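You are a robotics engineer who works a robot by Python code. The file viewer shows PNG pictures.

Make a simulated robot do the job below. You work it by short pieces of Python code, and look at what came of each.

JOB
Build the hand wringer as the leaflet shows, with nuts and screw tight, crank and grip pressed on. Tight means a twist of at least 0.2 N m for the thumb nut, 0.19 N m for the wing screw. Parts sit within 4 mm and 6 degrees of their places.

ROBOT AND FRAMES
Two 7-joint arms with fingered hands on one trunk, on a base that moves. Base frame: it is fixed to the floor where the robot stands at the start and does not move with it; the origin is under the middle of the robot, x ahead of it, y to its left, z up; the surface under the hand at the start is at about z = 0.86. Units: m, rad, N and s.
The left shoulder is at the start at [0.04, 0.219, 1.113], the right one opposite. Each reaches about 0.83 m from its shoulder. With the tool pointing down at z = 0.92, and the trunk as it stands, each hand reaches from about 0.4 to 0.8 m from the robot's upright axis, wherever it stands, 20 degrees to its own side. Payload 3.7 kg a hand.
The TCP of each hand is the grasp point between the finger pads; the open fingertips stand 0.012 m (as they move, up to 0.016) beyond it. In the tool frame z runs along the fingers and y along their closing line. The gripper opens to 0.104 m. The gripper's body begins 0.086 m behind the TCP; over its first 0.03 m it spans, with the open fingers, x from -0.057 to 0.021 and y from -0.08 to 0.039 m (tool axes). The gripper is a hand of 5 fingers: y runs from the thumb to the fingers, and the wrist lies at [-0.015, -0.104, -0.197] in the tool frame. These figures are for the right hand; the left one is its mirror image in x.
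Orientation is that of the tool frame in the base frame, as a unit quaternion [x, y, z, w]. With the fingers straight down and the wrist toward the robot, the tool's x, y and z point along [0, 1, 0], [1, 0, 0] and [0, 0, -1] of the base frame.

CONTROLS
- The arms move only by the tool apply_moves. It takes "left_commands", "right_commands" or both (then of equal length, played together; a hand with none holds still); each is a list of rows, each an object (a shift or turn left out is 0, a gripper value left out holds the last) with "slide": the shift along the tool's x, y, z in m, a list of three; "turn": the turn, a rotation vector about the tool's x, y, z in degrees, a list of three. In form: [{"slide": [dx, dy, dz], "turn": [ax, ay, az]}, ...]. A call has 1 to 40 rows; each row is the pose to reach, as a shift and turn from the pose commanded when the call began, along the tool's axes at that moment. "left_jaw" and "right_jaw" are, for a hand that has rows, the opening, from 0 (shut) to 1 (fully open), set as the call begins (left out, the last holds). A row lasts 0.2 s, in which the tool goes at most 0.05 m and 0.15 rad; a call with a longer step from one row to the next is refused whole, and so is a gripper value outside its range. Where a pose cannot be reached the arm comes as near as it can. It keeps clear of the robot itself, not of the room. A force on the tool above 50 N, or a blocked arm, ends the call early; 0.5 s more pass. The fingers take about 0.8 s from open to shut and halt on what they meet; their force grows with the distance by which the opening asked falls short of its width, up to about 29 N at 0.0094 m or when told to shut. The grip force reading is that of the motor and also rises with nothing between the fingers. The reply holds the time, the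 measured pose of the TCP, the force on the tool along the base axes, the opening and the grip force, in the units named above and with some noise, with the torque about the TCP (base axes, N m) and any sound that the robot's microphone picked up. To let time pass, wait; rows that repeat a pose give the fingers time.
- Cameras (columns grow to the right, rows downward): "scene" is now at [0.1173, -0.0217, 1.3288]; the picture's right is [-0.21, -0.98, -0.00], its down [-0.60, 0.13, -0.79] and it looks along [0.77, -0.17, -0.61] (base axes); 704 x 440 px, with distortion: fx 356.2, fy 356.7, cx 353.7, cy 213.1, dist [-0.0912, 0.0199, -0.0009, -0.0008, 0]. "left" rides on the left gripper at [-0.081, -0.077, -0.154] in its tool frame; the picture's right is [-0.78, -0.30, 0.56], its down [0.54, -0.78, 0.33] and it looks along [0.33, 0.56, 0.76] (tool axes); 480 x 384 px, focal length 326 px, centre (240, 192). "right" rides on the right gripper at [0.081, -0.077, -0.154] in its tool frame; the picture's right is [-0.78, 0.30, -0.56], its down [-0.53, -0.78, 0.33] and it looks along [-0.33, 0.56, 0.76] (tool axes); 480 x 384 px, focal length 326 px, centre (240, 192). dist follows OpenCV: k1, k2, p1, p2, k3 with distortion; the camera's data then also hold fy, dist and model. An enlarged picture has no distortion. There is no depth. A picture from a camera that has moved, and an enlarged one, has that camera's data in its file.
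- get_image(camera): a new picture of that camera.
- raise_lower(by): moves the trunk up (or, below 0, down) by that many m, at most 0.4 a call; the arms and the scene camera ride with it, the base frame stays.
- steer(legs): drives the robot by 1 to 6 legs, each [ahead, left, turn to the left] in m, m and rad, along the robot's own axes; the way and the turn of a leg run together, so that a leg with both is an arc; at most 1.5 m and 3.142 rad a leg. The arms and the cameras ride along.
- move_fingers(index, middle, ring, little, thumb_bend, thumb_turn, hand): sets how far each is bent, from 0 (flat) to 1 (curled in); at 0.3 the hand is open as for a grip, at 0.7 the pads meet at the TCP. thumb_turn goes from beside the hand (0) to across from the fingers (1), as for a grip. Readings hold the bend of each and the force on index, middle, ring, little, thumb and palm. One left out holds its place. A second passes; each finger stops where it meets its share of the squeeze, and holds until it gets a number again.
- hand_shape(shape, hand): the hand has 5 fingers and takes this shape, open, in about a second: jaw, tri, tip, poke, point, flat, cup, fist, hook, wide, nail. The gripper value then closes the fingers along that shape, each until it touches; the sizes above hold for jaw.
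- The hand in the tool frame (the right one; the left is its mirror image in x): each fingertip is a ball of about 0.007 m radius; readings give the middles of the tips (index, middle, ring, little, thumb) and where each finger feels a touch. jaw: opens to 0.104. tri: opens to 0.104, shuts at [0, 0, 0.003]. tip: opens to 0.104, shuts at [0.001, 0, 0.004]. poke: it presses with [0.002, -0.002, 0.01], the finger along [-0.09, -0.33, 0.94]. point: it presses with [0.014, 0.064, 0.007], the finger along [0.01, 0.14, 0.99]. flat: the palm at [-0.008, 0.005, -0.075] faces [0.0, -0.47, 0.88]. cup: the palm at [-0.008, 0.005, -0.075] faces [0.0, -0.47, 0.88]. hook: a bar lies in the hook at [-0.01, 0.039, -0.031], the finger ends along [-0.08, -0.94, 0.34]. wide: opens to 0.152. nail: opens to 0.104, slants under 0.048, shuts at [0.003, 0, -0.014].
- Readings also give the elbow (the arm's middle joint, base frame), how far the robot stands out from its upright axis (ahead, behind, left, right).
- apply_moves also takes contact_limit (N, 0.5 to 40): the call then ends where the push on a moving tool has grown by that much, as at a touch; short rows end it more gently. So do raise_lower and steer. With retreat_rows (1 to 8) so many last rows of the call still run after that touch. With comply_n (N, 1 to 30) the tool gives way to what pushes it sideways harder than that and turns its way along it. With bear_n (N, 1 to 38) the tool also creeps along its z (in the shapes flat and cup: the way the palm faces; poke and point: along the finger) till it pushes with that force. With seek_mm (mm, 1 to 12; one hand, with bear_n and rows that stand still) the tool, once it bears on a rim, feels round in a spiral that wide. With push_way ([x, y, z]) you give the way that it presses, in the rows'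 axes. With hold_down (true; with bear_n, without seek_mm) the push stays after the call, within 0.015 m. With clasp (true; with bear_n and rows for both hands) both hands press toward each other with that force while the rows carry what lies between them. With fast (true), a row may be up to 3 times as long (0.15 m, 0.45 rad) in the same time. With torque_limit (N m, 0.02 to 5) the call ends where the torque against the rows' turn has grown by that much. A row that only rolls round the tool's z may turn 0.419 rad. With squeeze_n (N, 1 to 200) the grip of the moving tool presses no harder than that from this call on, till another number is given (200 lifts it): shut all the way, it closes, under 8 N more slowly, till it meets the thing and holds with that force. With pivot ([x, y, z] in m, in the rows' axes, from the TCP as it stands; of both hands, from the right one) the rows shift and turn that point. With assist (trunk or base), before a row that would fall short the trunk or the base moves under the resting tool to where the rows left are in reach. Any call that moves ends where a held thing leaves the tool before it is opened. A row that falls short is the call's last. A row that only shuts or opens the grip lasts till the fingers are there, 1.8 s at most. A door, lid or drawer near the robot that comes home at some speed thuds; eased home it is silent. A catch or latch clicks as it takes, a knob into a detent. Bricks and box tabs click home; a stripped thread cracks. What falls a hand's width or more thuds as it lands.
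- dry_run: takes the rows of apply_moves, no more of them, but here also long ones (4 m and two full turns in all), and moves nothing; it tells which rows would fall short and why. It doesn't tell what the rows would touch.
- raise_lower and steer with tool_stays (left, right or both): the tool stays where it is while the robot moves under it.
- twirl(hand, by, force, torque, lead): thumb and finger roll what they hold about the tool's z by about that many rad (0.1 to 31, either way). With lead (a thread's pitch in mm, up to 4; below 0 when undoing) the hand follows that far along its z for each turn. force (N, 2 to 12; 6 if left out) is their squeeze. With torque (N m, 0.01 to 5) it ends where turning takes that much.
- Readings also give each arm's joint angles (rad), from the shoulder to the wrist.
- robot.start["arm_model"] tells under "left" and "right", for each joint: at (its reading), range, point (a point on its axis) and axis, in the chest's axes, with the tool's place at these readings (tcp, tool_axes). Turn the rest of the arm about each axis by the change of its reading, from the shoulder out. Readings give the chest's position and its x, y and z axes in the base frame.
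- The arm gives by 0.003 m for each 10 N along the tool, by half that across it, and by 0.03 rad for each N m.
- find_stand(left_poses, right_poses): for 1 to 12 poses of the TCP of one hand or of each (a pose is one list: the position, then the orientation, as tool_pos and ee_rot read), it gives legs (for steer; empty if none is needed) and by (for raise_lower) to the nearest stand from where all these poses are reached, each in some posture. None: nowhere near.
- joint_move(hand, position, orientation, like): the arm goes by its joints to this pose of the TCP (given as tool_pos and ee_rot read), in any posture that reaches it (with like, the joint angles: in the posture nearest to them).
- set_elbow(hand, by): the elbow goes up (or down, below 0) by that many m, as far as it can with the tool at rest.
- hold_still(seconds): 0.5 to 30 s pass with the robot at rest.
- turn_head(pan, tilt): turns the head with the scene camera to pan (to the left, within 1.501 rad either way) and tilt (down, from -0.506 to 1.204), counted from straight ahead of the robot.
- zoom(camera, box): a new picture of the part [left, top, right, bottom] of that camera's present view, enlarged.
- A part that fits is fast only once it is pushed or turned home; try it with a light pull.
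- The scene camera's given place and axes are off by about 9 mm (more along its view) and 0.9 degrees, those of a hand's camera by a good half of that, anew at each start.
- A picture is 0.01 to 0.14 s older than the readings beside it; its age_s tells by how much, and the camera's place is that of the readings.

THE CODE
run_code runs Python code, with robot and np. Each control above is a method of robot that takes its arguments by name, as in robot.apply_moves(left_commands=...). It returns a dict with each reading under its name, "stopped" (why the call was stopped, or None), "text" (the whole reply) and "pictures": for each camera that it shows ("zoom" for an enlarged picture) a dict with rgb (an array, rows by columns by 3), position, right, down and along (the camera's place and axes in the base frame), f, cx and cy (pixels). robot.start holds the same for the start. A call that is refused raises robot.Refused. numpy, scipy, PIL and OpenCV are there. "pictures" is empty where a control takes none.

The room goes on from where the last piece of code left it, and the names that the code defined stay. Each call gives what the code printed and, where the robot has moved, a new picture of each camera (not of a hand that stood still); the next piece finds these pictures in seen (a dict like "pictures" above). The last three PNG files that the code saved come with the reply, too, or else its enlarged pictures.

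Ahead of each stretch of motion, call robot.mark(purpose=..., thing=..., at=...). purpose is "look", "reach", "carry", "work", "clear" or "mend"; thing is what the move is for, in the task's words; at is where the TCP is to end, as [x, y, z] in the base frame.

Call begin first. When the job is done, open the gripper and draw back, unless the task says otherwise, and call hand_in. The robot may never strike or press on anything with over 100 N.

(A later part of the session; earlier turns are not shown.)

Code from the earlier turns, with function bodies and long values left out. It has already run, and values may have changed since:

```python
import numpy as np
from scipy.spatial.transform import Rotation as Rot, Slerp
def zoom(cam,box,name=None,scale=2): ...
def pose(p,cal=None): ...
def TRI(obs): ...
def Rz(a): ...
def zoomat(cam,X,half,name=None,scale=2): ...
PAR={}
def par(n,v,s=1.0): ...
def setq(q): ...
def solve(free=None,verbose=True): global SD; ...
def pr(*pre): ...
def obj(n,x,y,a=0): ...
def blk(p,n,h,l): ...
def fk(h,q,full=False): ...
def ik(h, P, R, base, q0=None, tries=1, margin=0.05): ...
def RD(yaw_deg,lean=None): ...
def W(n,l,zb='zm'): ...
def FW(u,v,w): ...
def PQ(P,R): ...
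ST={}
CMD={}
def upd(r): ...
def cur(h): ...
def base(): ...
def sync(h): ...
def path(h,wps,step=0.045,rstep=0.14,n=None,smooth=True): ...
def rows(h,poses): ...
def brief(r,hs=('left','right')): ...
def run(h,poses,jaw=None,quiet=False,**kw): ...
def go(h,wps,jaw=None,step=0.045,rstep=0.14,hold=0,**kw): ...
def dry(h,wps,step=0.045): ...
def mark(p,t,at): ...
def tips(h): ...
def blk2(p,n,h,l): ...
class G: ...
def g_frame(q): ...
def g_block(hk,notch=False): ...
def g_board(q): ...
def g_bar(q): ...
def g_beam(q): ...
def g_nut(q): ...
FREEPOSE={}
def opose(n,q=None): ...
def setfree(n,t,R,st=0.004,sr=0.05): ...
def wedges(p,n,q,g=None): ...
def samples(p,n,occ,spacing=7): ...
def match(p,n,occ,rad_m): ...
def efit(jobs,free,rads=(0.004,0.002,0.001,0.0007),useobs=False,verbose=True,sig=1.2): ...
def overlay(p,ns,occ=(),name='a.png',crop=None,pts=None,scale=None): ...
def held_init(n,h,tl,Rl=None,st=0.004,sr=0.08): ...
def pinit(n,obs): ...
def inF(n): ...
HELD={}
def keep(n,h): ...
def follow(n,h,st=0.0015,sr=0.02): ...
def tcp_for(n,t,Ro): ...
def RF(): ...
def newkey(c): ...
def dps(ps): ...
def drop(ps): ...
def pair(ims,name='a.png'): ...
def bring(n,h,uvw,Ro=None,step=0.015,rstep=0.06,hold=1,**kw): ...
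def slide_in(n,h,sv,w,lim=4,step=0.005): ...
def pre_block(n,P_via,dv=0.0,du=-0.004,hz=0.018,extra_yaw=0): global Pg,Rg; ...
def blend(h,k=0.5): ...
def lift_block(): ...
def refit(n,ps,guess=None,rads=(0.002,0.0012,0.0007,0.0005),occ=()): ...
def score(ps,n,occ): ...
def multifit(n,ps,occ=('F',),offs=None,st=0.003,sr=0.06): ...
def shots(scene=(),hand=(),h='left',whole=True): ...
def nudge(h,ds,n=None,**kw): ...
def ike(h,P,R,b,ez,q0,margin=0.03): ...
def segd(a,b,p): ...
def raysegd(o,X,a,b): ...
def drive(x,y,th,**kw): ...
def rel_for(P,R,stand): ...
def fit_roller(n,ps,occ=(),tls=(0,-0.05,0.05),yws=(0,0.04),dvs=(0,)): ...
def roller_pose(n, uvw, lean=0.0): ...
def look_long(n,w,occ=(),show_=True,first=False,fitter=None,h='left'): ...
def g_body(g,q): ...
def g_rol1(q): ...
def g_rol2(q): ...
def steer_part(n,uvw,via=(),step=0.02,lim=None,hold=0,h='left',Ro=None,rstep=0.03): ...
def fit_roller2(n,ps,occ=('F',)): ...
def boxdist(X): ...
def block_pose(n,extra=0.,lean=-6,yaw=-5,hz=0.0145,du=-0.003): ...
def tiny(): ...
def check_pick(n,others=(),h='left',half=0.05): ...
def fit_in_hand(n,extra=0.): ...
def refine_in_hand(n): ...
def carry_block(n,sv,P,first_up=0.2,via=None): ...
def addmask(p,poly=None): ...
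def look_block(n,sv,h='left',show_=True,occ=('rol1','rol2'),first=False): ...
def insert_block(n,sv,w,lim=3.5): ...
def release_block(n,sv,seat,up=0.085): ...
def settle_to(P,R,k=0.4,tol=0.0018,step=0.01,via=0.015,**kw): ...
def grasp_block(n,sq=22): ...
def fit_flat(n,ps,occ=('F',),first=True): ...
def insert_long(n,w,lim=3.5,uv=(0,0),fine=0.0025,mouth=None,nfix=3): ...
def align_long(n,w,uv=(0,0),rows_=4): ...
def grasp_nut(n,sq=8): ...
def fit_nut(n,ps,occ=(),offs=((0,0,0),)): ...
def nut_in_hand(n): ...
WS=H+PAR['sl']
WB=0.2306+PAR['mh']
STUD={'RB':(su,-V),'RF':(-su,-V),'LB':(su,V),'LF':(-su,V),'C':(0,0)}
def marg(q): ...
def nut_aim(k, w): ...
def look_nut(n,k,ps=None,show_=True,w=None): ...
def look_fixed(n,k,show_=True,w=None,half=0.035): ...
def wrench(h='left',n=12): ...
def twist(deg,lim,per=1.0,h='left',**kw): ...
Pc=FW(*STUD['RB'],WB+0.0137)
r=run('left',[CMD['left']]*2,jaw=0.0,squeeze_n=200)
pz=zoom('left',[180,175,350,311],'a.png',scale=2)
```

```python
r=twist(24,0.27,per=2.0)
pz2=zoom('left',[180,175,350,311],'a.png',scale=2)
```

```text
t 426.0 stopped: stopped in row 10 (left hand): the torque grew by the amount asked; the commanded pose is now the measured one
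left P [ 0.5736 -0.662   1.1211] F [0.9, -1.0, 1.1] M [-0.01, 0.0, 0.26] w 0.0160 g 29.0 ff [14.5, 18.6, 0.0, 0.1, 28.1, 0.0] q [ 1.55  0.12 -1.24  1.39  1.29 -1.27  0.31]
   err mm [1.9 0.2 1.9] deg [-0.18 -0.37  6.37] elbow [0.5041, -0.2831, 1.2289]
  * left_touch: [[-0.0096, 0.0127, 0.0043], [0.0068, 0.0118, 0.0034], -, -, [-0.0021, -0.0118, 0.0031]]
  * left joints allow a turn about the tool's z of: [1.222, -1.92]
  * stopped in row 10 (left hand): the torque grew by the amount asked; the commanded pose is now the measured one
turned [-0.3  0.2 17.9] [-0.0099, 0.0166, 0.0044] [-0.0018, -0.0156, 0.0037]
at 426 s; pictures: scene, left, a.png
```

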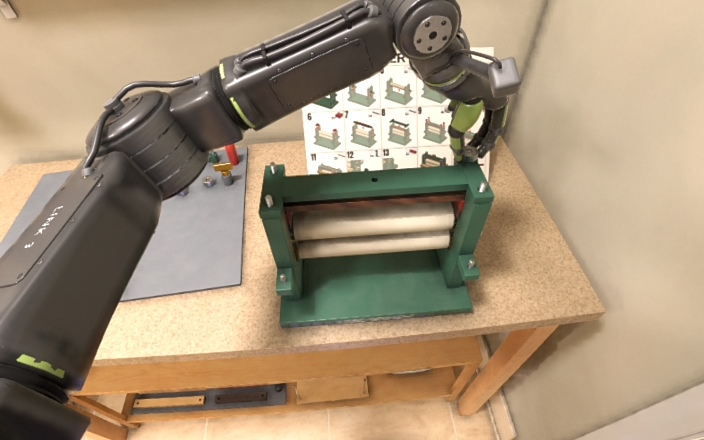

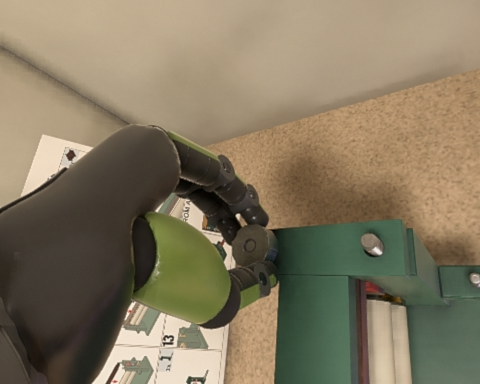

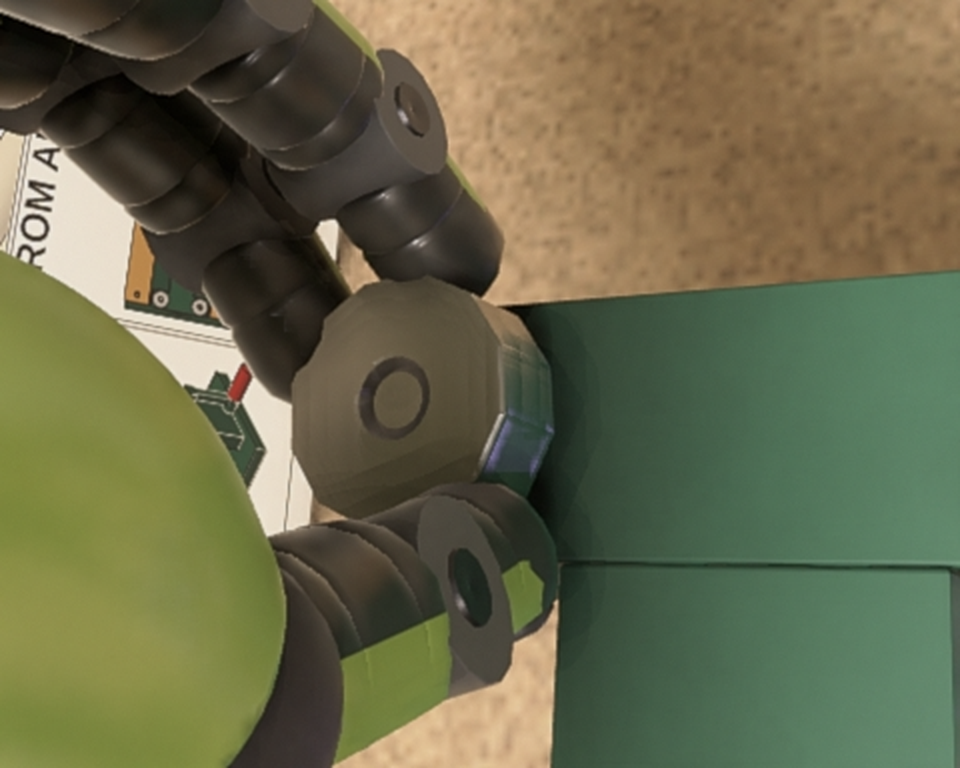

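```python
q0=np.array([1.75,0.13,-1.49,1.42,1.35,-1.17,0.65])
for st in [(0.16,-0.38,-0.25),(0.17,-0.39,-0.25),(0.17,-0.375,-0.22),(0.18,-0.40,-0.25),(0.19,-0.41,-0.25)]:
    print(st)
    s=''
    for n in('nB','nC','nD'):
        q,e,el=ik('left',W(n,[0,0,0.0135]),RD(-15),(*st,1.226),np.array([1.175,1.323,-1.477,1.541,1.904,-0.737,-0.723])); s+=' [%.3f q4 %.2f m %.2f]'%(e,q[3],marg(q))
    print(s)
    for k,ys in(('RF',(-40,-85)),('LB',(-20,-65)),('LF',(-20,-65)),('C',(-10,-100))):
        s=k
        for y in ys:
            q,e,el=ik('left',FW(*STUD[k],WB+0.014+(0.03 if k=='C' else 0)),RD(y),(*st,1.226),q0); s+=' [%.3f %s m %.2f el %s]'%(e,np.round(q,1),marg(q),np.round(el,2))
        print('  ',s)
```

```text
(0.16, -0.38, -0.25)
 [0.000 q4 0.80 m 0.77] [0.000 q4 1.20 m 0.95] [0.000 q4 1.11 m 0.95]
   RF [0.000 [ 1.8 -0.1 -1.5  1.6  1.2 -1.4  1.3] m 0.30 el [ 0.53 -0.3   1.31]] [0.000 [ 1.7  0.  -1.4  1.5  1.5 -1.1  0.3] m 0.43 el [ 0.55 -0.27  1.27]]
   LB [0.000 [ 1.9  0.7 -1.5  2.2  1.2 -1.5  1.4] m 0.30 el [ 0.53 -0.04  1.3 ]] [0.000 [ 1.7  0.9 -1.4  2.1  1.6 -1.2  0.4] m 0.43 el [0.51 0.   1.26]]
   LF [0.000 [ 1.9  0.7 -1.5  2.4  1.3 -1.6  1.6] m 0.10 el [ 0.53 -0.05  1.31]] [0.000 [ 1.7  0.9 -1.4  2.3  1.5 -1.2  0.6] m 0.20 el [0.51 0.01 1.26]]
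   C [0.000 [ 1.9  0.2 -1.5  1.9  1.3 -1.7  1.7] m 0.31 el [ 0.55 -0.21  1.34]] [0.000 [ 1.7  0.4 -1.3  1.7  1.8 -1.2 -0.2] m 0.78 el [ 0.56 -0.14  1.26]]
(0.17, -0.39, -0.25)
 [0.000 q4 0.87 m 0.83] [0.000 q4 1.24 m 0.95] [0.000 q4 1.17 m 0.95]
   RF [0.000 [ 1.9 -0.1 -1.5  1.7  1.2 -1.4  1.4] m 0.32 el [ 0.54 -0.31  1.31]] [0.000 [ 1.7  0.1 -1.4  1.6  1.5 -1.1  0.4] m 0.45 el [ 0.56 -0.27  1.27]]
   LB [0.000 [ 1.9  0.8 -1.5  2.3  1.3 -1.5  1.4] m 0.25 el [ 0.54 -0.04  1.3 ]] [0.000 [ 1.7  0.9 -1.4  2.1  1.6 -1.2  0.4] m 0.38 el [0.52 0.   1.26]]
   LF [0.000 [ 1.9  0.7 -1.5  2.5  1.3 -1.6  1.6] m 0.05 el [ 0.54 -0.05  1.31]] [0.000 [ 1.7  1.  -1.4  2.4  1.5 -1.2  0.6] m 0.15 el [0.51 0.01 1.26]]
   C [0.000 [ 1.9  0.2 -1.5  1.9  1.3 -1.7  1.8] m 0.29 el [ 0.56 -0.21  1.34]] [0.000 [ 1.7  0.5 -1.3  1.8  1.8 -1.2 -0.1] m 0.74 el [ 0.57 -0.14  1.26]]
(0.17, -0.375, -0.22)
 [0.000 q4 0.85 m 0.82] [0.000 q4 1.23 m 0.95] [0.000 q4 1.14 m 0.95]
   RF [0.000 [ 1.8 -0.2 -1.5  1.6  1.2 -1.4  1.3] m 0.24 el [ 0.53 -0.3   1.31]] [0.000 [ 1.7 -0.  -1.4  1.5  1.5 -1.1  0.3] m 0.37 el [ 0.55 -0.27  1.27]]
   LB [0.000 [ 1.9  0.7 -1.5  2.2  1.2 -1.5  1.4] m 0.30 el [ 0.54 -0.04  1.3 ]] [0.000 [ 1.7  0.8 -1.4  2.1  1.6 -1.2  0.4] m 0.42 el [0.52 0.   1.26]]
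   LF [0.000 [ 1.9  0.6 -1.5  2.4  1.3 -1.6  1.6] m 0.11 el [ 0.54 -0.05  1.31]] [0.000 [ 1.7  0.9 -1.4  2.3  1.5 -1.2  0.6] m 0.19 el [0.51 0.01 1.27]]
   C [0.000 [ 1.9  0.1 -1.5  1.9  1.3 -1.7  1.8] m 0.31 el [ 0.55 -0.21  1.34]] [0.000 [ 1.7  0.4 -1.3  1.7  1.8 -1.2 -0.2] m 0.77 el [ 0.57 -0.14  1.26]]
(0.18, -0.4, -0.25)
 [0.000 q4 0.92 m 0.89] [0.000 q4 1.29 m 0.96] [0.000 q4 1.23 m 0.95]
   RF [0.000 [ 1.9 -0.1 -1.5  1.7  1.2 -1.4  1.4] m 0.34 el [ 0.55 -0.31  1.32]] [0.000 [ 1.7  0.1 -1.4  1.7  1.5 -1.1  0.4] m 0.48 el [ 0.58 -0.27  1.27]]
   LB [0.000 [ 1.9  0.8 -1.5  2.3  1.3 -1.5  1.4] m 0.20 el [ 0.54 -0.04  1.3 ]] [0.000 [ 1.7  1.  -1.4  2.2  1.6 -1.2  0.4] m 0.33 el [0.52 0.   1.26]]
   LF [0.008 [ 1.9  0.7 -1.5  2.5  1.4 -1.6  1.6] m 0.05 el [ 0.54 -0.06  1.31]] [0.000 [ 1.8  1.  -1.4  2.4  1.6 -1.2  0.6] m 0.11 el [0.51 0.01 1.26]]
   C [0.000 [ 1.9  0.2 -1.5  2.   1.3 -1.7  1.8] m 0.27 el [ 0.57 -0.22  1.34]] [0.000 [ 1.7  0.5 -1.3  1.8  1.8 -1.2 -0.1] m 0.68 el [ 0.58 -0.14  1.26]]
(0.19, -0.41, -0.25)
 [0.000 q4 0.98 m 0.94] [0.000 q4 1.33 m 0.96] [0.000 q4 1.28 m 0.95]
   RF [0.000 [ 1.9 -0.  -1.5  1.8  1.2 -1.4  1.4] m 0.35 el [ 0.56 -0.32  1.32]] [0.000 [ 1.7  0.1 -1.4  1.7  1.5 -1.1  0.5] m 0.50 el [ 0.59 -0.27  1.28]]
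   LB [0.000 [ 1.9  0.8 -1.5  2.4  1.3 -1.5  1.4] m 0.15 el [ 0.55 -0.04  1.3 ]] [0.000 [ 1.7  1.  -1.4  2.2  1.6 -1.2  0.4] m 0.29 el [0.52 0.   1.26]]
   LF [0.016 [ 1.9  0.8 -1.5  2.5  1.4 -1.6  1.6] m 0.05 el [ 0.55 -0.07  1.32]] [0.000 [ 1.8  1.1 -1.4  2.4  1.6 -1.2  0.6] m 0.06 el [0.51 0.01 1.26]]
   C [0.000 [ 2.   0.2 -1.5  2.1  1.4 -1.7  1.8] m 0.26 el [ 0.57 -0.22  1.35]] [0.000 [ 1.7  0.5 -1.3  1.9  1.8 -1.2 -0.1] m 0.62 el [ 0.59 -0.14  1.26]]
at 426 s; pictures: none, as the robot has not moved
```

```python
OC=['rol1','rol2','bar','rd1','rd2']
P0,R0_=cur('left')
mark('clear','thumb nut',P0+[0,0.03,0.06])
r=run('left',[CMD['left']],jaw=0.42,quiet=True)
r=go('left',[(P0+[0,0,0.025],None),(P0+[-0.005,0.05,0.062],RD(-55))],step=0.025,quiet=True)
n='nD'; YN=-15
Pg=W(n,[0,0,0.0135]); Rg=RD(YN)
mark('reach','thumb nut',Pg)
r=upd(robot.hand_shape(shape='tip',hand='left'))
SN=(0.16,-0.38,-0.25)
r=drive(*SN); sync('left'); print(ST['robot x, y, heading'],cur('left')[0])
wp=[(np.array([0.68,-0.36,1.185]),RD(-42)),(np.array([0.78,-0.24,1.11]),RD(-25)),(Pg+[-0.005,0.0,0.10],Rg),(Pg+[0,0,0.045],Rg)]
dry('left',wp)
```

```text
stand [0.1608, -0.3836, -0.254] None L [ 0.6312 -0.5678  1.1832] out [0.561, 0.293, 0.344, 0.43]
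[0.1608, -0.3836, -0.254] [ 0.6312 -0.5678  1.1832]
every row is in reach
left fingertips at the last pose, as now bent (base frame): [[0.921, -0.199, 0.926], [0.864, -0.174, 0.975], [0.865, -0.158, 0.984], [0.867, -0.147, 0.99], [0.808, -0.169, 0.926]]
at 431 s; pictures: scene, right, left
```

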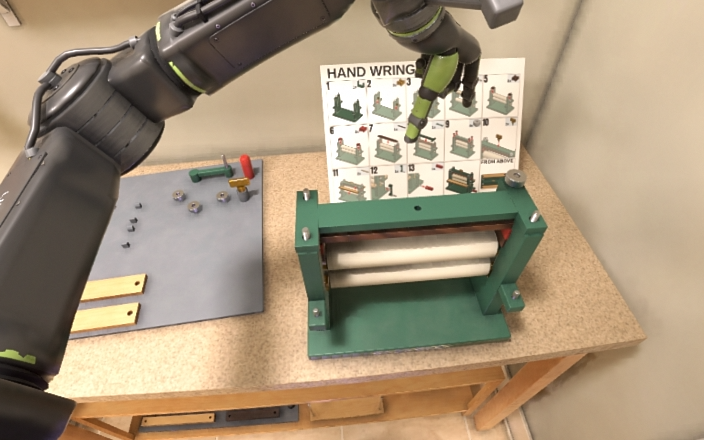

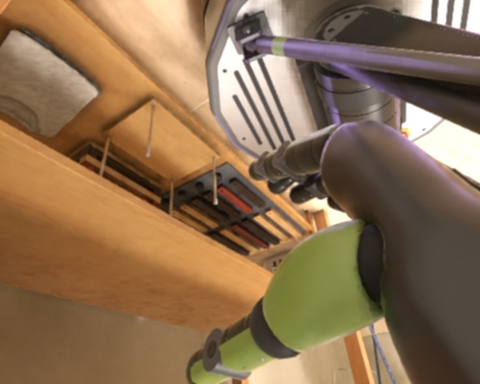

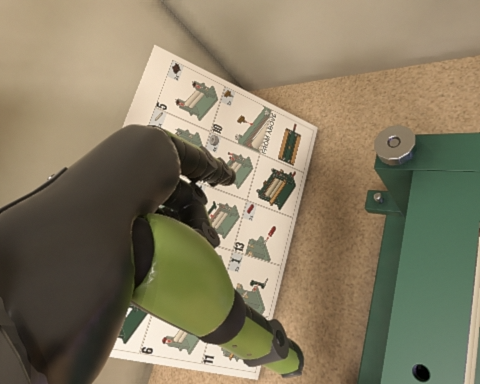

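```python
r=go('left',wp,jaw=0.38,step=0.042)
def fit_mat_nut(n,others=()):
    ps=shots(scene=[(W(n,[0,0,0.01]),0.05)],hand=[(170,150,400,334)])
    x0=np.array([PAR[n+'_x'],PAR[n+'_y']])
    FREEPOSE.pop(n,None); par(n+'_x',x0[0],0.004); par(n+'_y',x0[1],0.004)
    addmask(ps[1])
    efit([(p,[n],[]) for p in ps],[n+'_x',n+'_y'],rads=(0.003,0.0015,0.001,0.0007))
    print(n,'shift mm',np.round((np.array([PAR[n+'_x'],PAR[n+'_y']])-x0)*1000,1))
    ps[1].pop('mask',None)
    pair([overlay(ps[0],[n]+list(others),name=None,scale=1,pts=tips('left')[[0,4]]),overlay(ps[1],[n]+list(others),name=None,scale=1.15,pts=tips('left')[[0,4]])],'a.png'); drop(ps)
fit_mat_nut('nD',['nB','nC'])
```

```text
t 435.0 stopped: None
left P [ 0.8655 -0.1808  0.9253] F [0.0, 0.7, 0.5] M [0.03, 0.0, 0.02] w 0.0395 g 0.0 ff [0.0, 0.0, 0.1, 0.0, 0.1, 0.0] q [ 1.15  0.88 -1.21  1.22  1.09 -0.89  0.37]
   err mm [ 0.   2.  -1.3] deg [ 0.05 -0.25  0.05] elbow [0.5074, -0.0026, 1.1481]
  * left joints allow a turn about the tool's z of: [0.873, -1.745]
s163/nD 69:94% l164/nD 36:44% 
nD shift mm [-0.1 -0.1]
at 435 s; pictures: scene, left, a.png
```

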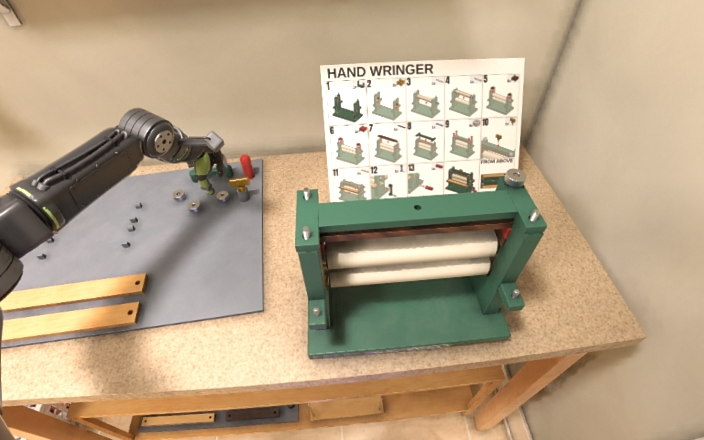

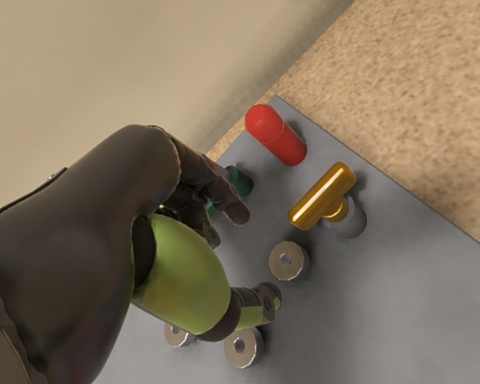

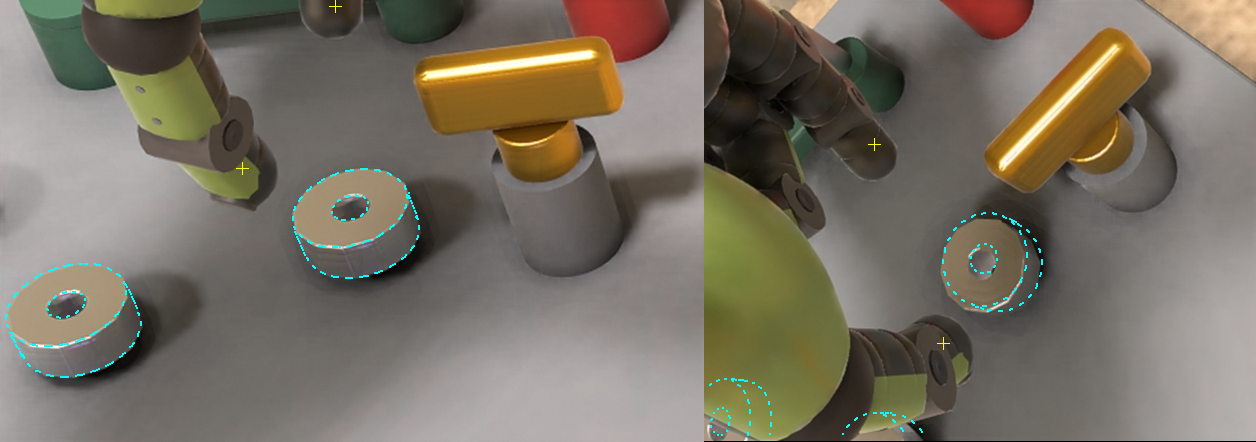

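```python
SCR=[zoomat('scene',[0.865,-0.235,0.90],0.045),zoom('left',[260,130,400,242]),zoomat('scene',[0.94,-0.19,0.90],0.07),zoom('left',[190,80,330,192])]
pair([overlay(SCR[0],[],name=None,scale=1),overlay(SCR[1],[],name=None,scale=1.15)],'b.png')
n='nD'; Pg=W(n,[0,0,0.0135]); Rg=RD(YN)
grasp_nut(n,8)
nut_in_hand(n)
```

```text
err [-2.  -2.6  1.2] [0.0, 0.0, 0.0, 0.1, 0.0, 0.0] [-0.4, -0.2, -0.6]
t 438.3 stopped: None
left P [ 0.8634 -0.1853  0.8827] F [0.1, -0.4, 0.5] M [-0.02, 0.0, -0.01] w 0.0251 g 7.7 ff [4.4, 0.1, 0.0, 0.0, 4.4, 0.0] q [ 1.08  0.84 -1.21  1.16  1.06 -0.81  0.38]
   err mm [-1.9 -2.4  1.1] deg [-0.02 -0.16  0.05] elbow [0.506, -0.0138, 1.1284]
  * left_mean force: [-0.09, 0.05, 0.19]
  * left_touch: [[0.0003, 0.0141, 0.0044], -, -, -, [-0.0007, -0.0121, 0.0031]]
  * right_mean force: [0.18, 0.12, 0.21]
  * left joints allow a turn about the tool's z of: [0.873, -1.571]
[[0.0, 0.019, 0.0041], [0.0077, -0.0039, -0.049], [0.0251, -0.007, -0.0566], [0.0361, -0.0082, -0.0628], [0.0006, -0.0186, 0.0032]]
[0.0028 0.0012 0.0146]
None [6.4, 0.1, 0.0, 0.0, 6.5, 0.0] 0.0254
score 0.48 in hand [ 0.0014 -0.0009  0.0124] tilt [-2.1  0.4 -0. ]
at 440 s; pictures: scene, left, b.png, a.png
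```

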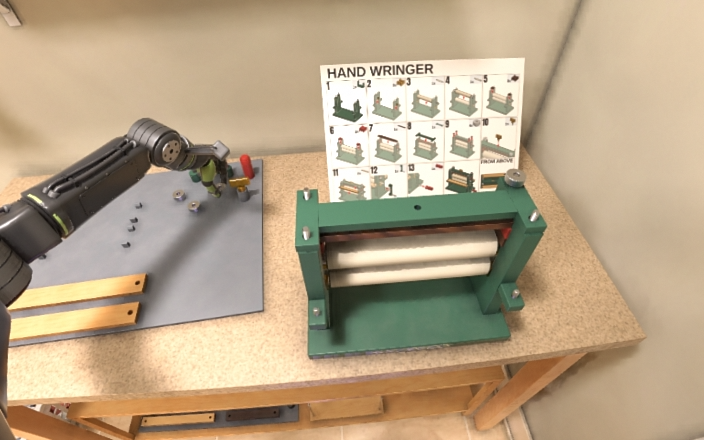

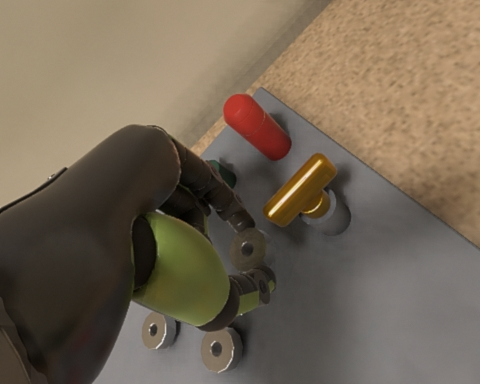

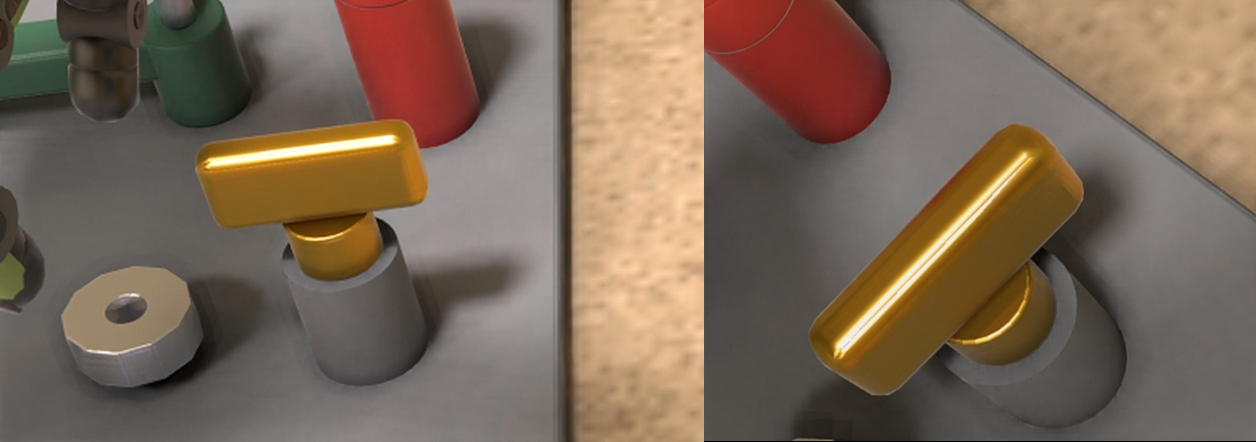

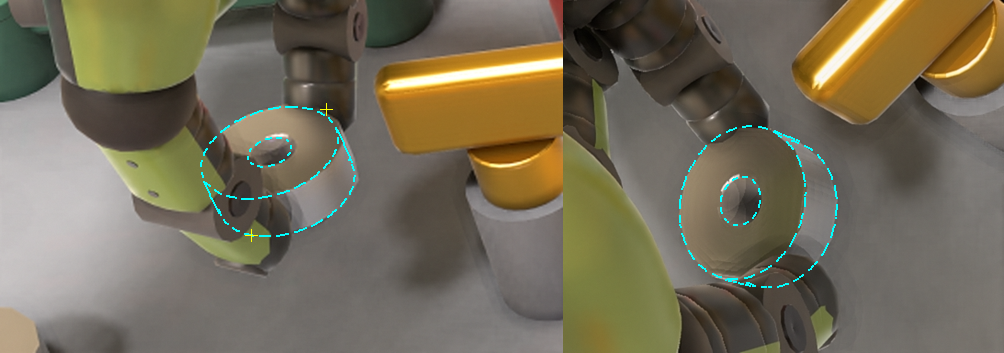

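```python
def carry_nut(n,k,yaw,mid):
    Rn=RD(yaw); P0,R0_=cur('left'); sync('left')
    Pt=FW(*STUD[k],WS+0.007)-Rn@HELD[n][0]
    mark('carry','thumb nut',FW(*STUD[k],WS+0.005))
    wp=[(P0+[-0.005,0.003,0.06],None)]+[(np.array(p),RD(y)) for p,y in mid]+[(Pt+[0,0,0.014],Rn)]
    r=go('left',wp,step=0.04,quiet=True)
    if r['stopped']: print(r['stopped']); return
    r=go('left',[(Pt,Rn)],step=0.005,hold=1,contact_limit=3)
    return look_nut(n,k)
e=carry_nut('nD','RF',-50,[((0.77,-0.23,1.10),-25),((0.66,-0.33,1.178),-38),((0.525,-0.61,1.175),-50)])
```

```text
t 446.2 stopped: None
left P [ 0.5106 -0.6586  1.1417] F [0.5, -0.2, -0.1] M [-0.01, 0.02, 0.03] w 0.0230 g 8.0 ff [6.5, 0.0, 0.0, 0.0, 6.5, 0.1] q [ 1.8  -0.05 -1.43  1.62  1.24 -1.38  1.1 ]
   err mm [4.  0.9 1.9] deg [ 0.07  0.15 -0.01] elbow [0.5413, -0.2875, 1.3031]
  * left_touch: [[0.0, 0.0149, 0.0044], -, -, -, [-0.0002, -0.0117, 0.0027]]
  * left joints allow a turn about the tool's z of: [1.92, -1.047]
score 0.26 in hand [ 0.0003 -0.0029  0.0126] tilt [-0.2  1.   0. ]
offset to stud top mm [1.7 1.8 8.6] tilt [1.  0.1]
at 446 s; pictures: scene, left, a.png
```

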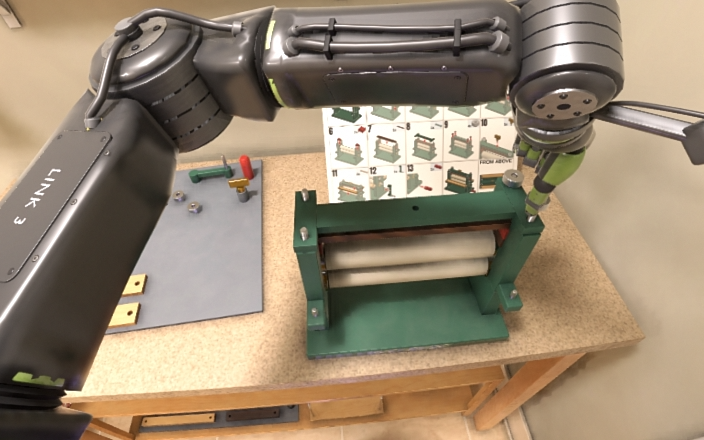

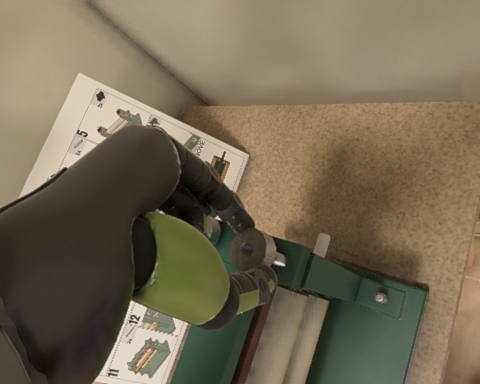

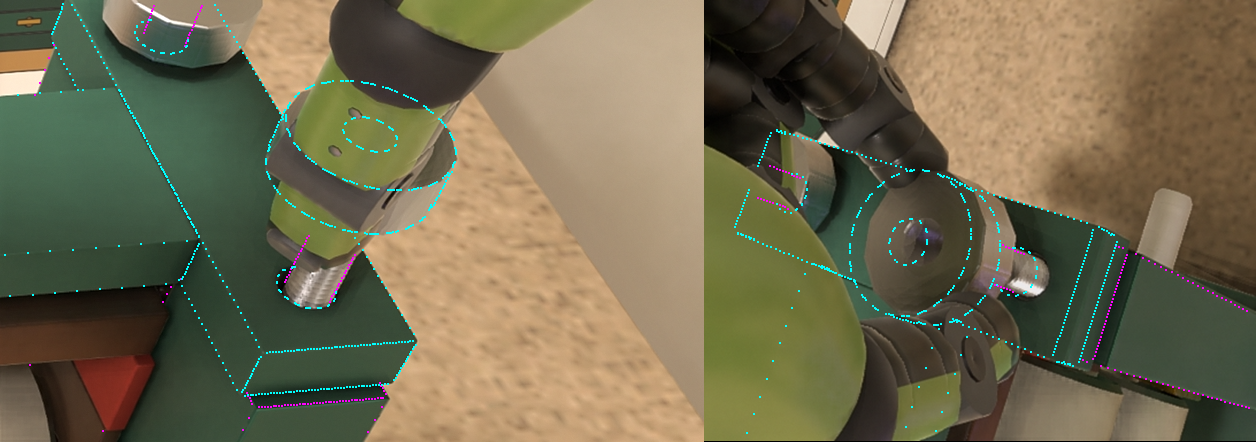

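```python
setfree('nA',FW(*STUD['RB'],WB),np.eye(3))
def cam_fit(pp,objs,occ,starts=None):
    """fit one camera's pose correction to the fixed parts, from several starts"""
    key=pp[0]['key']; names=['dp_%s_%d'%(key,i) for i in range(6)]; best=None
    starts=starts or [(0,0),(0.002,0),(-0.002,0),(0,0.002),(0,-0.002)]
    for sx,sy in starts:
        for i,nm in enumerate(names): par(nm,0.,0.0015 if i<3 else 0.003)
        PAR[names[0]]=sx; PAR[names[1]]=sy
        efit([(p,objs,occ) for p in pp],names,rads=(0.002,0.001,0.0007),verbose=False)
        sc=np.mean([score(pp,o,list(objs)+list(occ)) for o in objs[:2]])
        if best is None or sc>best[0]: best=(sc,[PAR[k] for k in names])
    PAR.update(zip(names,best[1])); setq(PAR); return best[0]
def hand_shift(p,X):
    o,Rc=pose(p); d=p['dp'].copy(); p['dp']=np.zeros(6); o0,Rc0=pose(p); p['dp']=d
    return o+Rc@Rc0.T@(X-o0)
def look_nut(n,k,show_=True,w=None,fixed=()):
    w=w or WS
    follow(n,'left')
    ps=shots(scene=[(FW(*STUD[k],w+0.004),0.035),(FW(0,0,0.2),0.16)],hand=[(180,175,350,311),(0,0,480,384)]); setq(PAR)
    t0,R0_=opose(n); best=None; Rt=cur('left')[1]
    for o in [(0,0,0),(0.0015,0,0),(-0.0015,0,0),(0,0.0015,0),(0,-0.0015,0)]:
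        setfree(n,t0,R0_,(0.002,0.002,0.0004),(0.03,0.03,0.001))
        for i in range(3): PAR['%s_d%d'%(n,i)]=o[i]
        efit([(ps[2],[n],[])],[n+'_d*'],rads=(0.0012,0.0008,0.0005),verbose=False); sc=score([ps[2]],n,[])
        if best is None or sc>best[0]: best=(sc,opose(n))
    setfree(n,*best[1]); keep(n,'left'); t1,R1=best[1]
    for p in ps[2:]: addmask(p)
    s1=cam_fit(ps[2:],['F','beam']+list(fixed),OC+[n]); s0=cam_fit(ps[:2],['F','beam']+list(fixed),OC+[n],[(0,0)])
    for p in ps: p.pop('mask',None)
    t2=hand_shift(ps[3],t1); setfree(n,t2,R1)
    e=inF(n)[0]-np.array([*STUD[k],w])
    print('scores nut %.2f hand %.2f scene %.2f'%(best[0],s1,s0),'in hand',np.round(HELD[n][0]*1000,1),'camera-readings',np.round(RF().T@(t2-t1)*1000,1),'scene shift',np.round(RF().T@(hand_shift(ps[1],t1)-t1)*1000,1))
    print('offset to stud top mm',np.round(e*1000,1),'tilt',np.round(np.degrees(R1[:2,2]),1))
    if show_: pair([overlay(ps[0],['F','beam',n]+list(fixed),OC,name=None,scale=1),overlay(ps[2],['F','beam',n]+list(fixed),OC,name=None,scale=1.15)],'a.png')
    drop(ps); return e
HELD['nD']=(np.array([0.001,0,0.013]),HELD['nD'][1])
e=look_nut('nD','RF',fixed=['nA'])
```

```text
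scores nut 0.26 hand 0.82 scene 0.68 in hand [ 3.3  1.2 12.9] camera-readings [ 1.8 -0.6  0.6] scene shift [-0.1  0.1  0.3]
offset to stud top mm [8.6 0.4 8.9] tilt [1.3 0.2]
at 446 s; pictures: a.png
```

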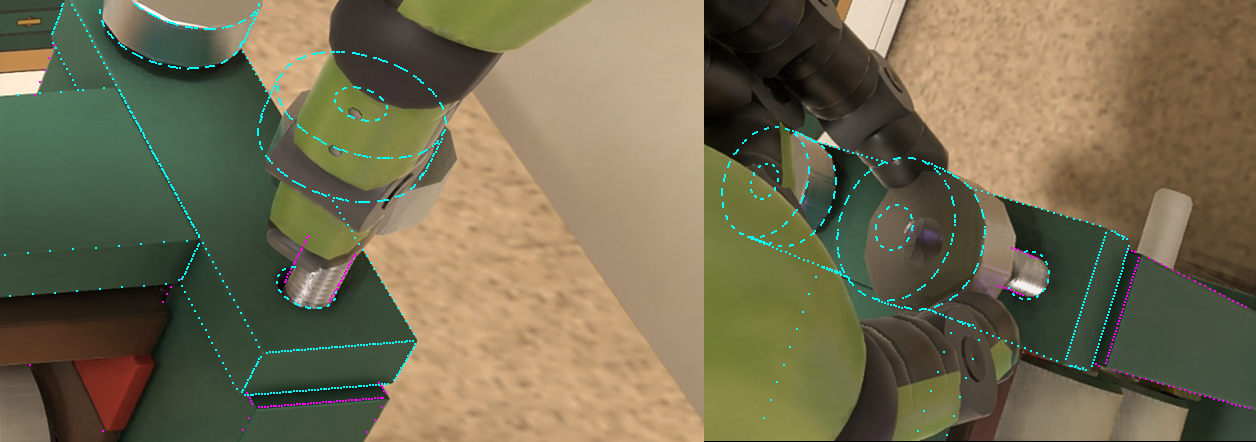

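```python
P,R=cur('left')
for i in range(5):
    r_=robot.zoom(camera='left',box=[180,175,350,311]); p=r_['pictures']['zoom']
    print(np.round(R.T@(np.array(p['position'])-P),4),p['position'],[k for k in r_ if k!='pictures'],r_['text'][:200])
for p in (pz,pz2): print(p['position'])
```

```text
[-0.0822 -0.0804 -0.1546] [ 0.3963 -0.65    1.2966] ['stopped', 'text', '2.82 times; it has an f, cx and cy of its own'] 2.82 times; it has an f, cx and cy of its own
[-0.0822 -0.0804 -0.1546] [ 0.3963 -0.65    1.2966] ['stopped', 'text', '2.82 times; it has an f, cx and cy of its own'] 2.82 times; it has an f, cx and cy of its own
[-0.0822 -0.0804 -0.1546] [ 0.3963 -0.65    1.2966] ['stopped', 'text', '2.82 times; it has an f, cx and cy of its own'] 2.82 times; it has an f, cx and cy of its own
[-0.0822 -0.0804 -0.1546] [ 0.3963 -0.65    1.2966] ['stopped', 'text', '2.82 times; it has an f, cx and cy of its own'] 2.82 times; it has an f, cx and cy of its own
[-0.0822 -0.0804 -0.1546] [ 0.3963 -0.65    1.2966] ['stopped', 'text', '2.82 times; it has an f, cx and cy of its own'] 2.82 times; it has an f, cx and cy of its own
[ 0.4598 -0.6544  1.2745]
[ 0.4689 -0.6215  1.2744]
at 446 s; pictures: 784_zoom.png, 785_zoom.png, 786_zoom.png
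```

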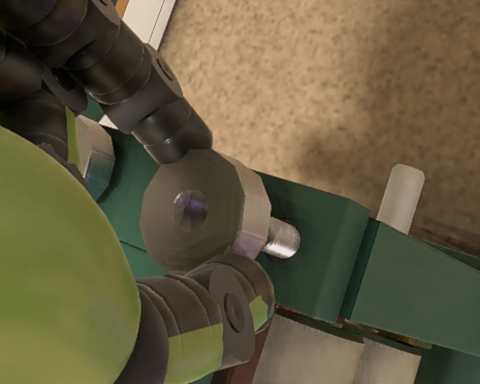

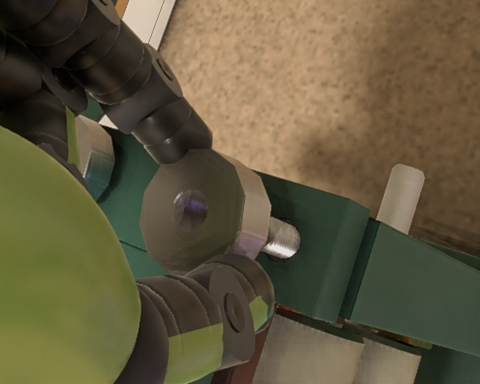

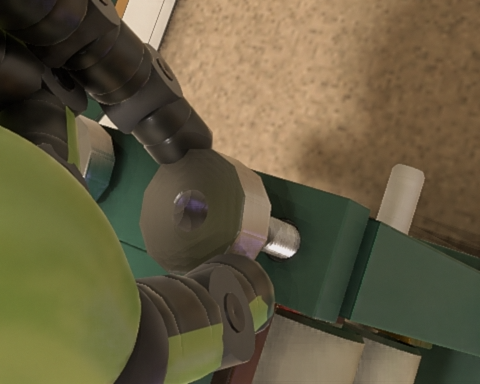

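```python
CO=np.array([-0.081,-0.077,-0.154])
def tool_of(p,h='left'):
    R=cur(h)[1]; return np.array(p['position'])-R@CO,R
def look_nut(n,k,show_=True,w=None,fixed=()):
    w=w or WS
    ps=shots(scene=[(FW(*STUD[k],w+0.004),0.035),(FW(0,0,0.2),0.16)],hand=[(180,175,350,311),(0,0,480,384)]); setq(PAR)
    P,R=tool_of(ps[2]); t0=P+R@HELD[n][0]; R0_=R@HELD[n][1]; best=None
    for o in [(0,0,0),(0.0012,0,0),(-0.0012,0,0),(0,0.0012,0),(0,-0.0012,0)]:
        setfree(n,t0,R0_,(0.002,0.002,0.0003),(0.02,0.02,0.001))
        for i in range(3): PAR['%s_d%d'%(n,i)]=o[i]
        efit([(ps[2],[n],[])],[n+'_d*'],rads=(0.001,0.0007,0.0005),verbose=False); sc=score([ps[2]],n,[])
        if best is None or sc>best[0]: best=(sc,opose(n))
    t1,R1=best[1]; setfree(n,t1,R1); HELD[n]=(R.T@(t1-P),R.T@R1)
    for p in ps[2:]: addmask(p)
    s1=cam_fit(ps[2:],['F','beam']+list(fixed),OC+[n]); s0=cam_fit(ps[:2],['F','beam']+list(fixed),OC+[n],[(0,0)])
    for p in ps: p.pop('mask',None)
    t2=hand_shift(ps[3],t1); setfree(n,t2,R1)
    e=inF(n)[0]-np.array([*STUD[k],w])
    print('scores nut %.2f hand %.2f scene %.2f'%(best[0],s1,s0),'in hand',np.round(HELD[n][0]*1000,1),'fit-picture',np.round(RF().T@(t2-t1)*1000,1),'picture-cmd',np.round(RF().T@(P-CMD['left'][0])*1000,1),'scene shift',np.round(RF().T@(hand_shift(ps[1],t1)-t1)*1000,1))
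    print('offset to stud top mm',np.round(e*1000,1),'tilt',np.round(np.degrees(R1[:2,2]),1))
    if show_: pair([overlay(ps[0],['F','beam',n]+list(fixed),OC,name=None,scale=1),overlay(ps[2],['F','beam',n]+list(fixed),OC,name=None,scale=1.15)],'a.png')
    drop(ps); return e
HELD['nD']=(np.array([0.001,0,0.013]),cur('left')[1].T)
e=look_nut('nD','RF',fixed=['nA'])
```

```text
scores nut 0.45 hand 0.81 scene 0.69 in hand [-0.  -0.8 13. ] fit-picture [ 1.8 -0.6  0.6] picture-cmd [0.6 2.8 2.5] scene shift [-0.1  0.1  0.3]
offset to stud top mm [1.4 1.1 9.4] tilt [0.2 0.2]
at 446 s; pictures: a.png
```

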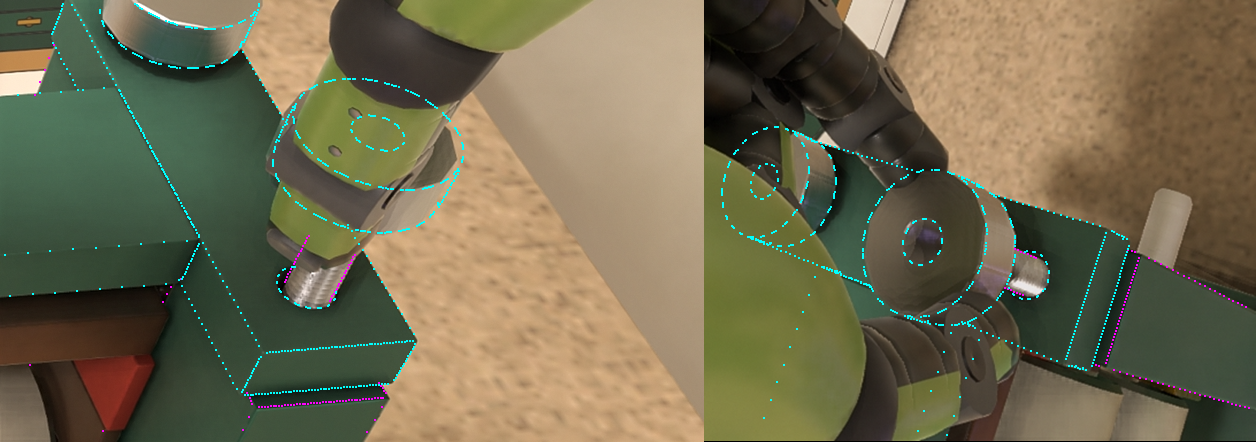

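```python
r=nudge('left',[[-0.0002,-0.0003,-0.002],[-0.0004,-0.0006,-0.004],[-0.0004,-0.0006,-0.005],[-0.0004,-0.0006,-0.005]],contact_limit=2.5)
e=look_nut('nD','RF',fixed=['nA'])
```

```text
t 447.5 stopped: None
left P [ 0.5089 -0.6595  1.1365] F [0.3, -0.8, -0.5] M [0.0, -0.01, -0.04] w 0.0230 g 7.8 ff [6.5, 0.0, 0.0, 0.0, 6.5, 0.0] q [ 1.85 -0.04 -1.49  1.62  1.28 -1.31  1.12]
   err mm [2.8 0.6 1.7] deg [ 0.14  0.29 -0.01] elbow [0.5371, -0.2878, 1.3148]
  * left_touch: [[0.0002, 0.0137, 0.0042], -, -, -, [0.0002, -0.0123, 0.0031]]
  * left joints allow a turn about the tool's z of: [1.92, -1.047]
scores nut 0.55 hand 0.83 scene 0.66 in hand [ 0.4 -0.5 13. ] fit-picture [-0.3 -0.4 -0.7] picture-cmd [3.  1.6 2.4] scene shift [-0.1  0.1  0.3]
offset to stud top mm [ 1.8 -0.3  3. ] tilt [0.7 0.2]
at 448 s; pictures: scene, left, a.png
```

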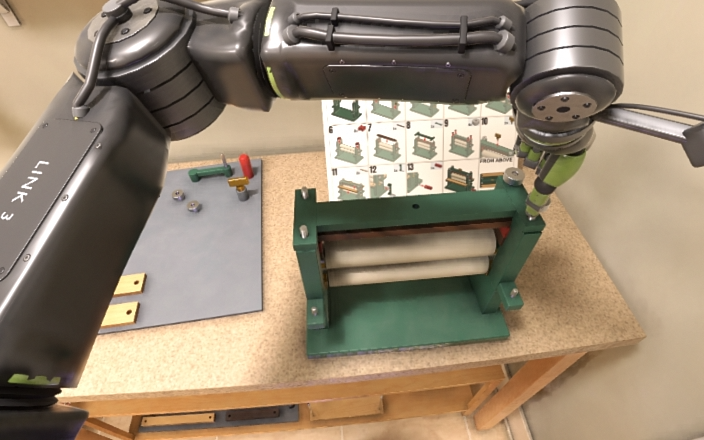

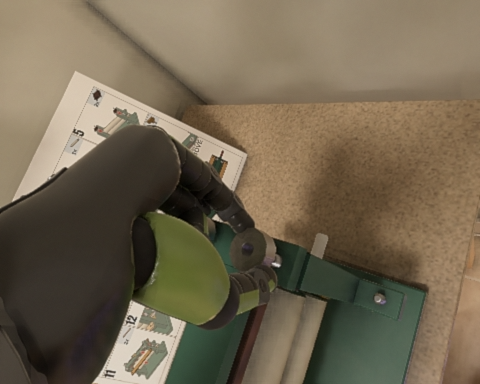

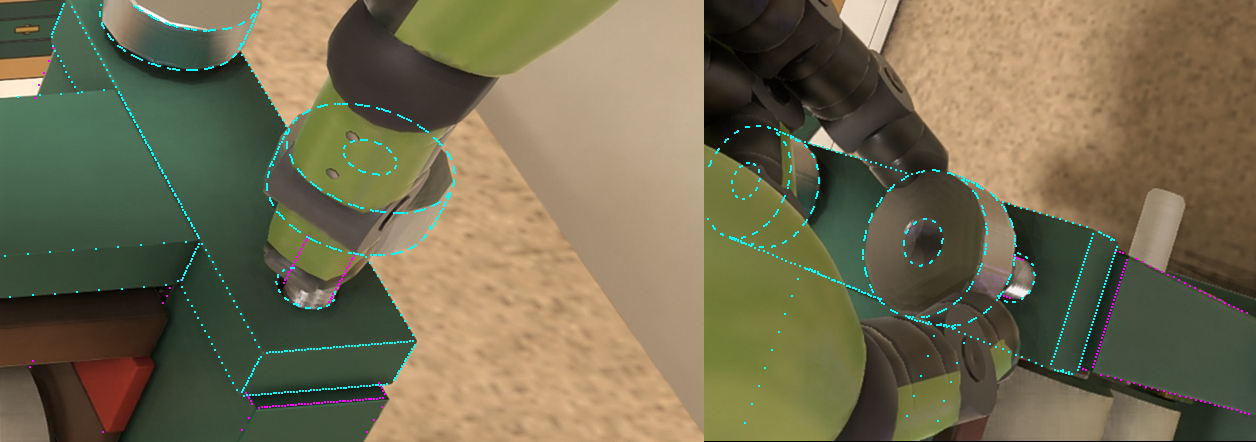

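```python
def drop_nut(e,k=0.8,depth=0.0098):
    c=-k*np.array(e[:2]); D=e[2]+depth; N=int(np.ceil(D/0.0015))
    ds=[[c[0]*min(1,(i+1)/1.5),c[1]*min(1,(i+1)/1.5),-D*(i+0.5)/(N-0.5)] for i in range(N)]
    P0=cur('left')[0]; r=nudge('left',ds,contact_limit=2.5)
    print('moved',np.round(RF().T@(cur('left')[0]-P0)*1000,1)); return r
r=drop_nut(e)
e=look_nut('nD','RF',fixed=['nA'])
```

```text
t 449.6 stopped: None
left P [ 0.5069 -0.6585  1.1249] F [-0.1, -0.4, 1.2] M [0.05, 0.01, 0.03] w 0.0231 g 8.0 ff [6.2, 0.0, 0.0, 0.0, 7.2, 0.1] q [ 1.83 -0.04 -1.51  1.64  1.26 -1.31  1.14]
   err mm [2.2 1.2 2.9] deg [ 0.07  0.15 -0.01] elbow [0.5416, -0.2887, 1.3092]
  * left_touch: [[-0.0011, 0.0132, 0.0025], -, -, -, [-0.0007, -0.0123, 0.0032]]
  * left joints allow a turn about the tool's z of: [1.92, -1.047]
moved [ -2.1   0.8 -11.6]
scores nut 0.65 hand 0.84 scene 0.71 in hand [ 0.2 -1.3 13.1] fit-picture [ 0.4 -0.1  0.1] picture-cmd [1.3 0.9 3.6] scene shift [-0.2  0.1  0.4]
offset to stud top mm [-1.3 -0.  -7.8] tilt [0.5 0.3]
at 450 s; pictures: scene, left, a.png
```

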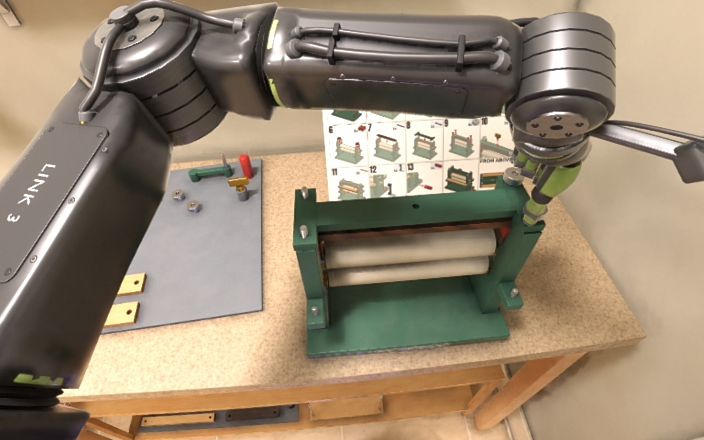

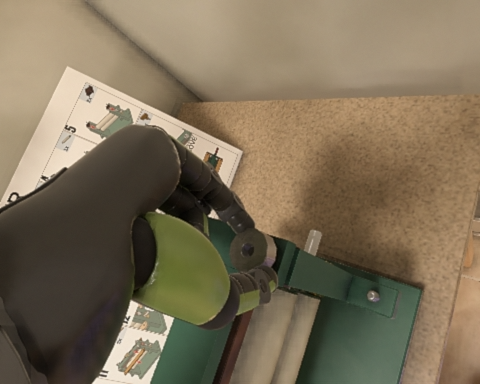

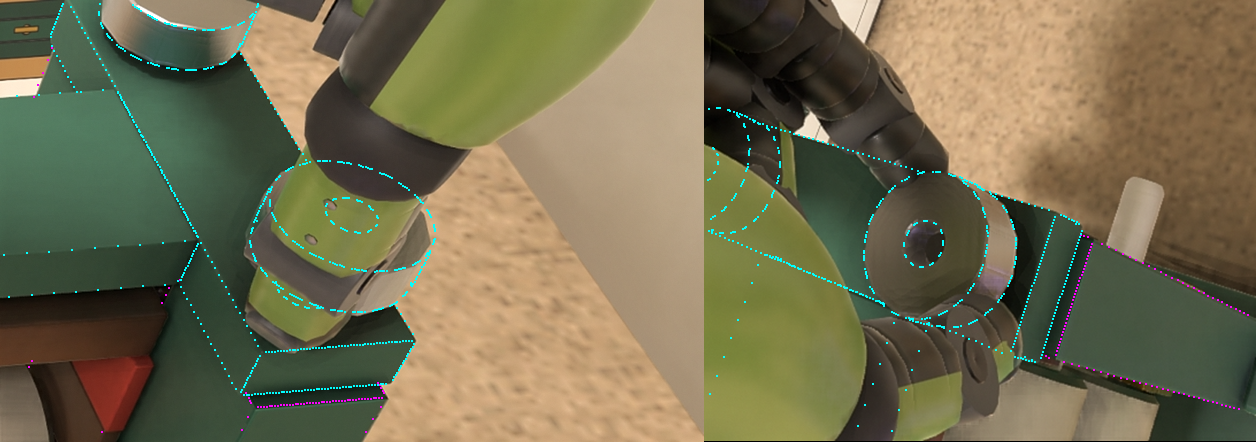

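```python
def run_down(n,k,by=22,tq=0.08,force=9,lead=1.1):
    mark('work','thumb nut',FW(*STUD[k],WB+0.0137))
    P0,_=cur('left')
    r=run('left',[CMD['left']]*4,bear_n=2.5,quiet=True); print('seat',np.round(RF().T@(cur('left')[0]-P0)*1000,1),r['left_contact_force'],'TCP over beam',np.round(cur('left')[0][2]-FW(0,0,WB)[2],4))
    P0,_=cur('left')
    r=upd(robot.twirl(hand='left',by=by,force=force,torque=tq,lead=lead)); brief(r,('left',)); sync('left')
    print('moved',np.round(RF().T@(cur('left')[0]-P0)*1000,1)); return r
r=run_down('nD','RF')
e=look_nut('nD','RF',fixed=['nA'])
```

```text
seat [ 0.4  0.  -0.3] [-2.4, 1.4, 2.9] TCP over beam 0.0179
t 490.4 stopped: the twist at the wrist rose to the torque asked for
left P [ 0.508  -0.6602  1.1205] F [-0.5, -0.9, -0.4] M [-0.02, 0.0, 0.0] w 0.0260 g 0.2 ff [0.0, 0.0, 0.0, 0.0, 0.0, 0.0] q [ 1.82 -0.04 -1.51  1.64  1.25 -1.3   1.15]
   err mm [ 0.7 -1.7 -4.1] deg [0. 0. 0.] elbow [0.5439, -0.2865, 1.304]
  * fingers rolled: 13.788
  * strokes: 20
moved [ 0.8 -1.6 -4.1]
scores nut 0.79 hand 0.86 scene 0.69 in hand [-0.6 -2.  13.1] fit-picture [ 0.7 -0.3 -0.3] picture-cmd [-1.5  1.5  1.9] scene shift [-0.4  0.2  0.4]
offset to stud top mm [ -1.4  -0.  -11.5] tilt [0.4 0.3]
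at 490 s; pictures: scene, left, a.png
```

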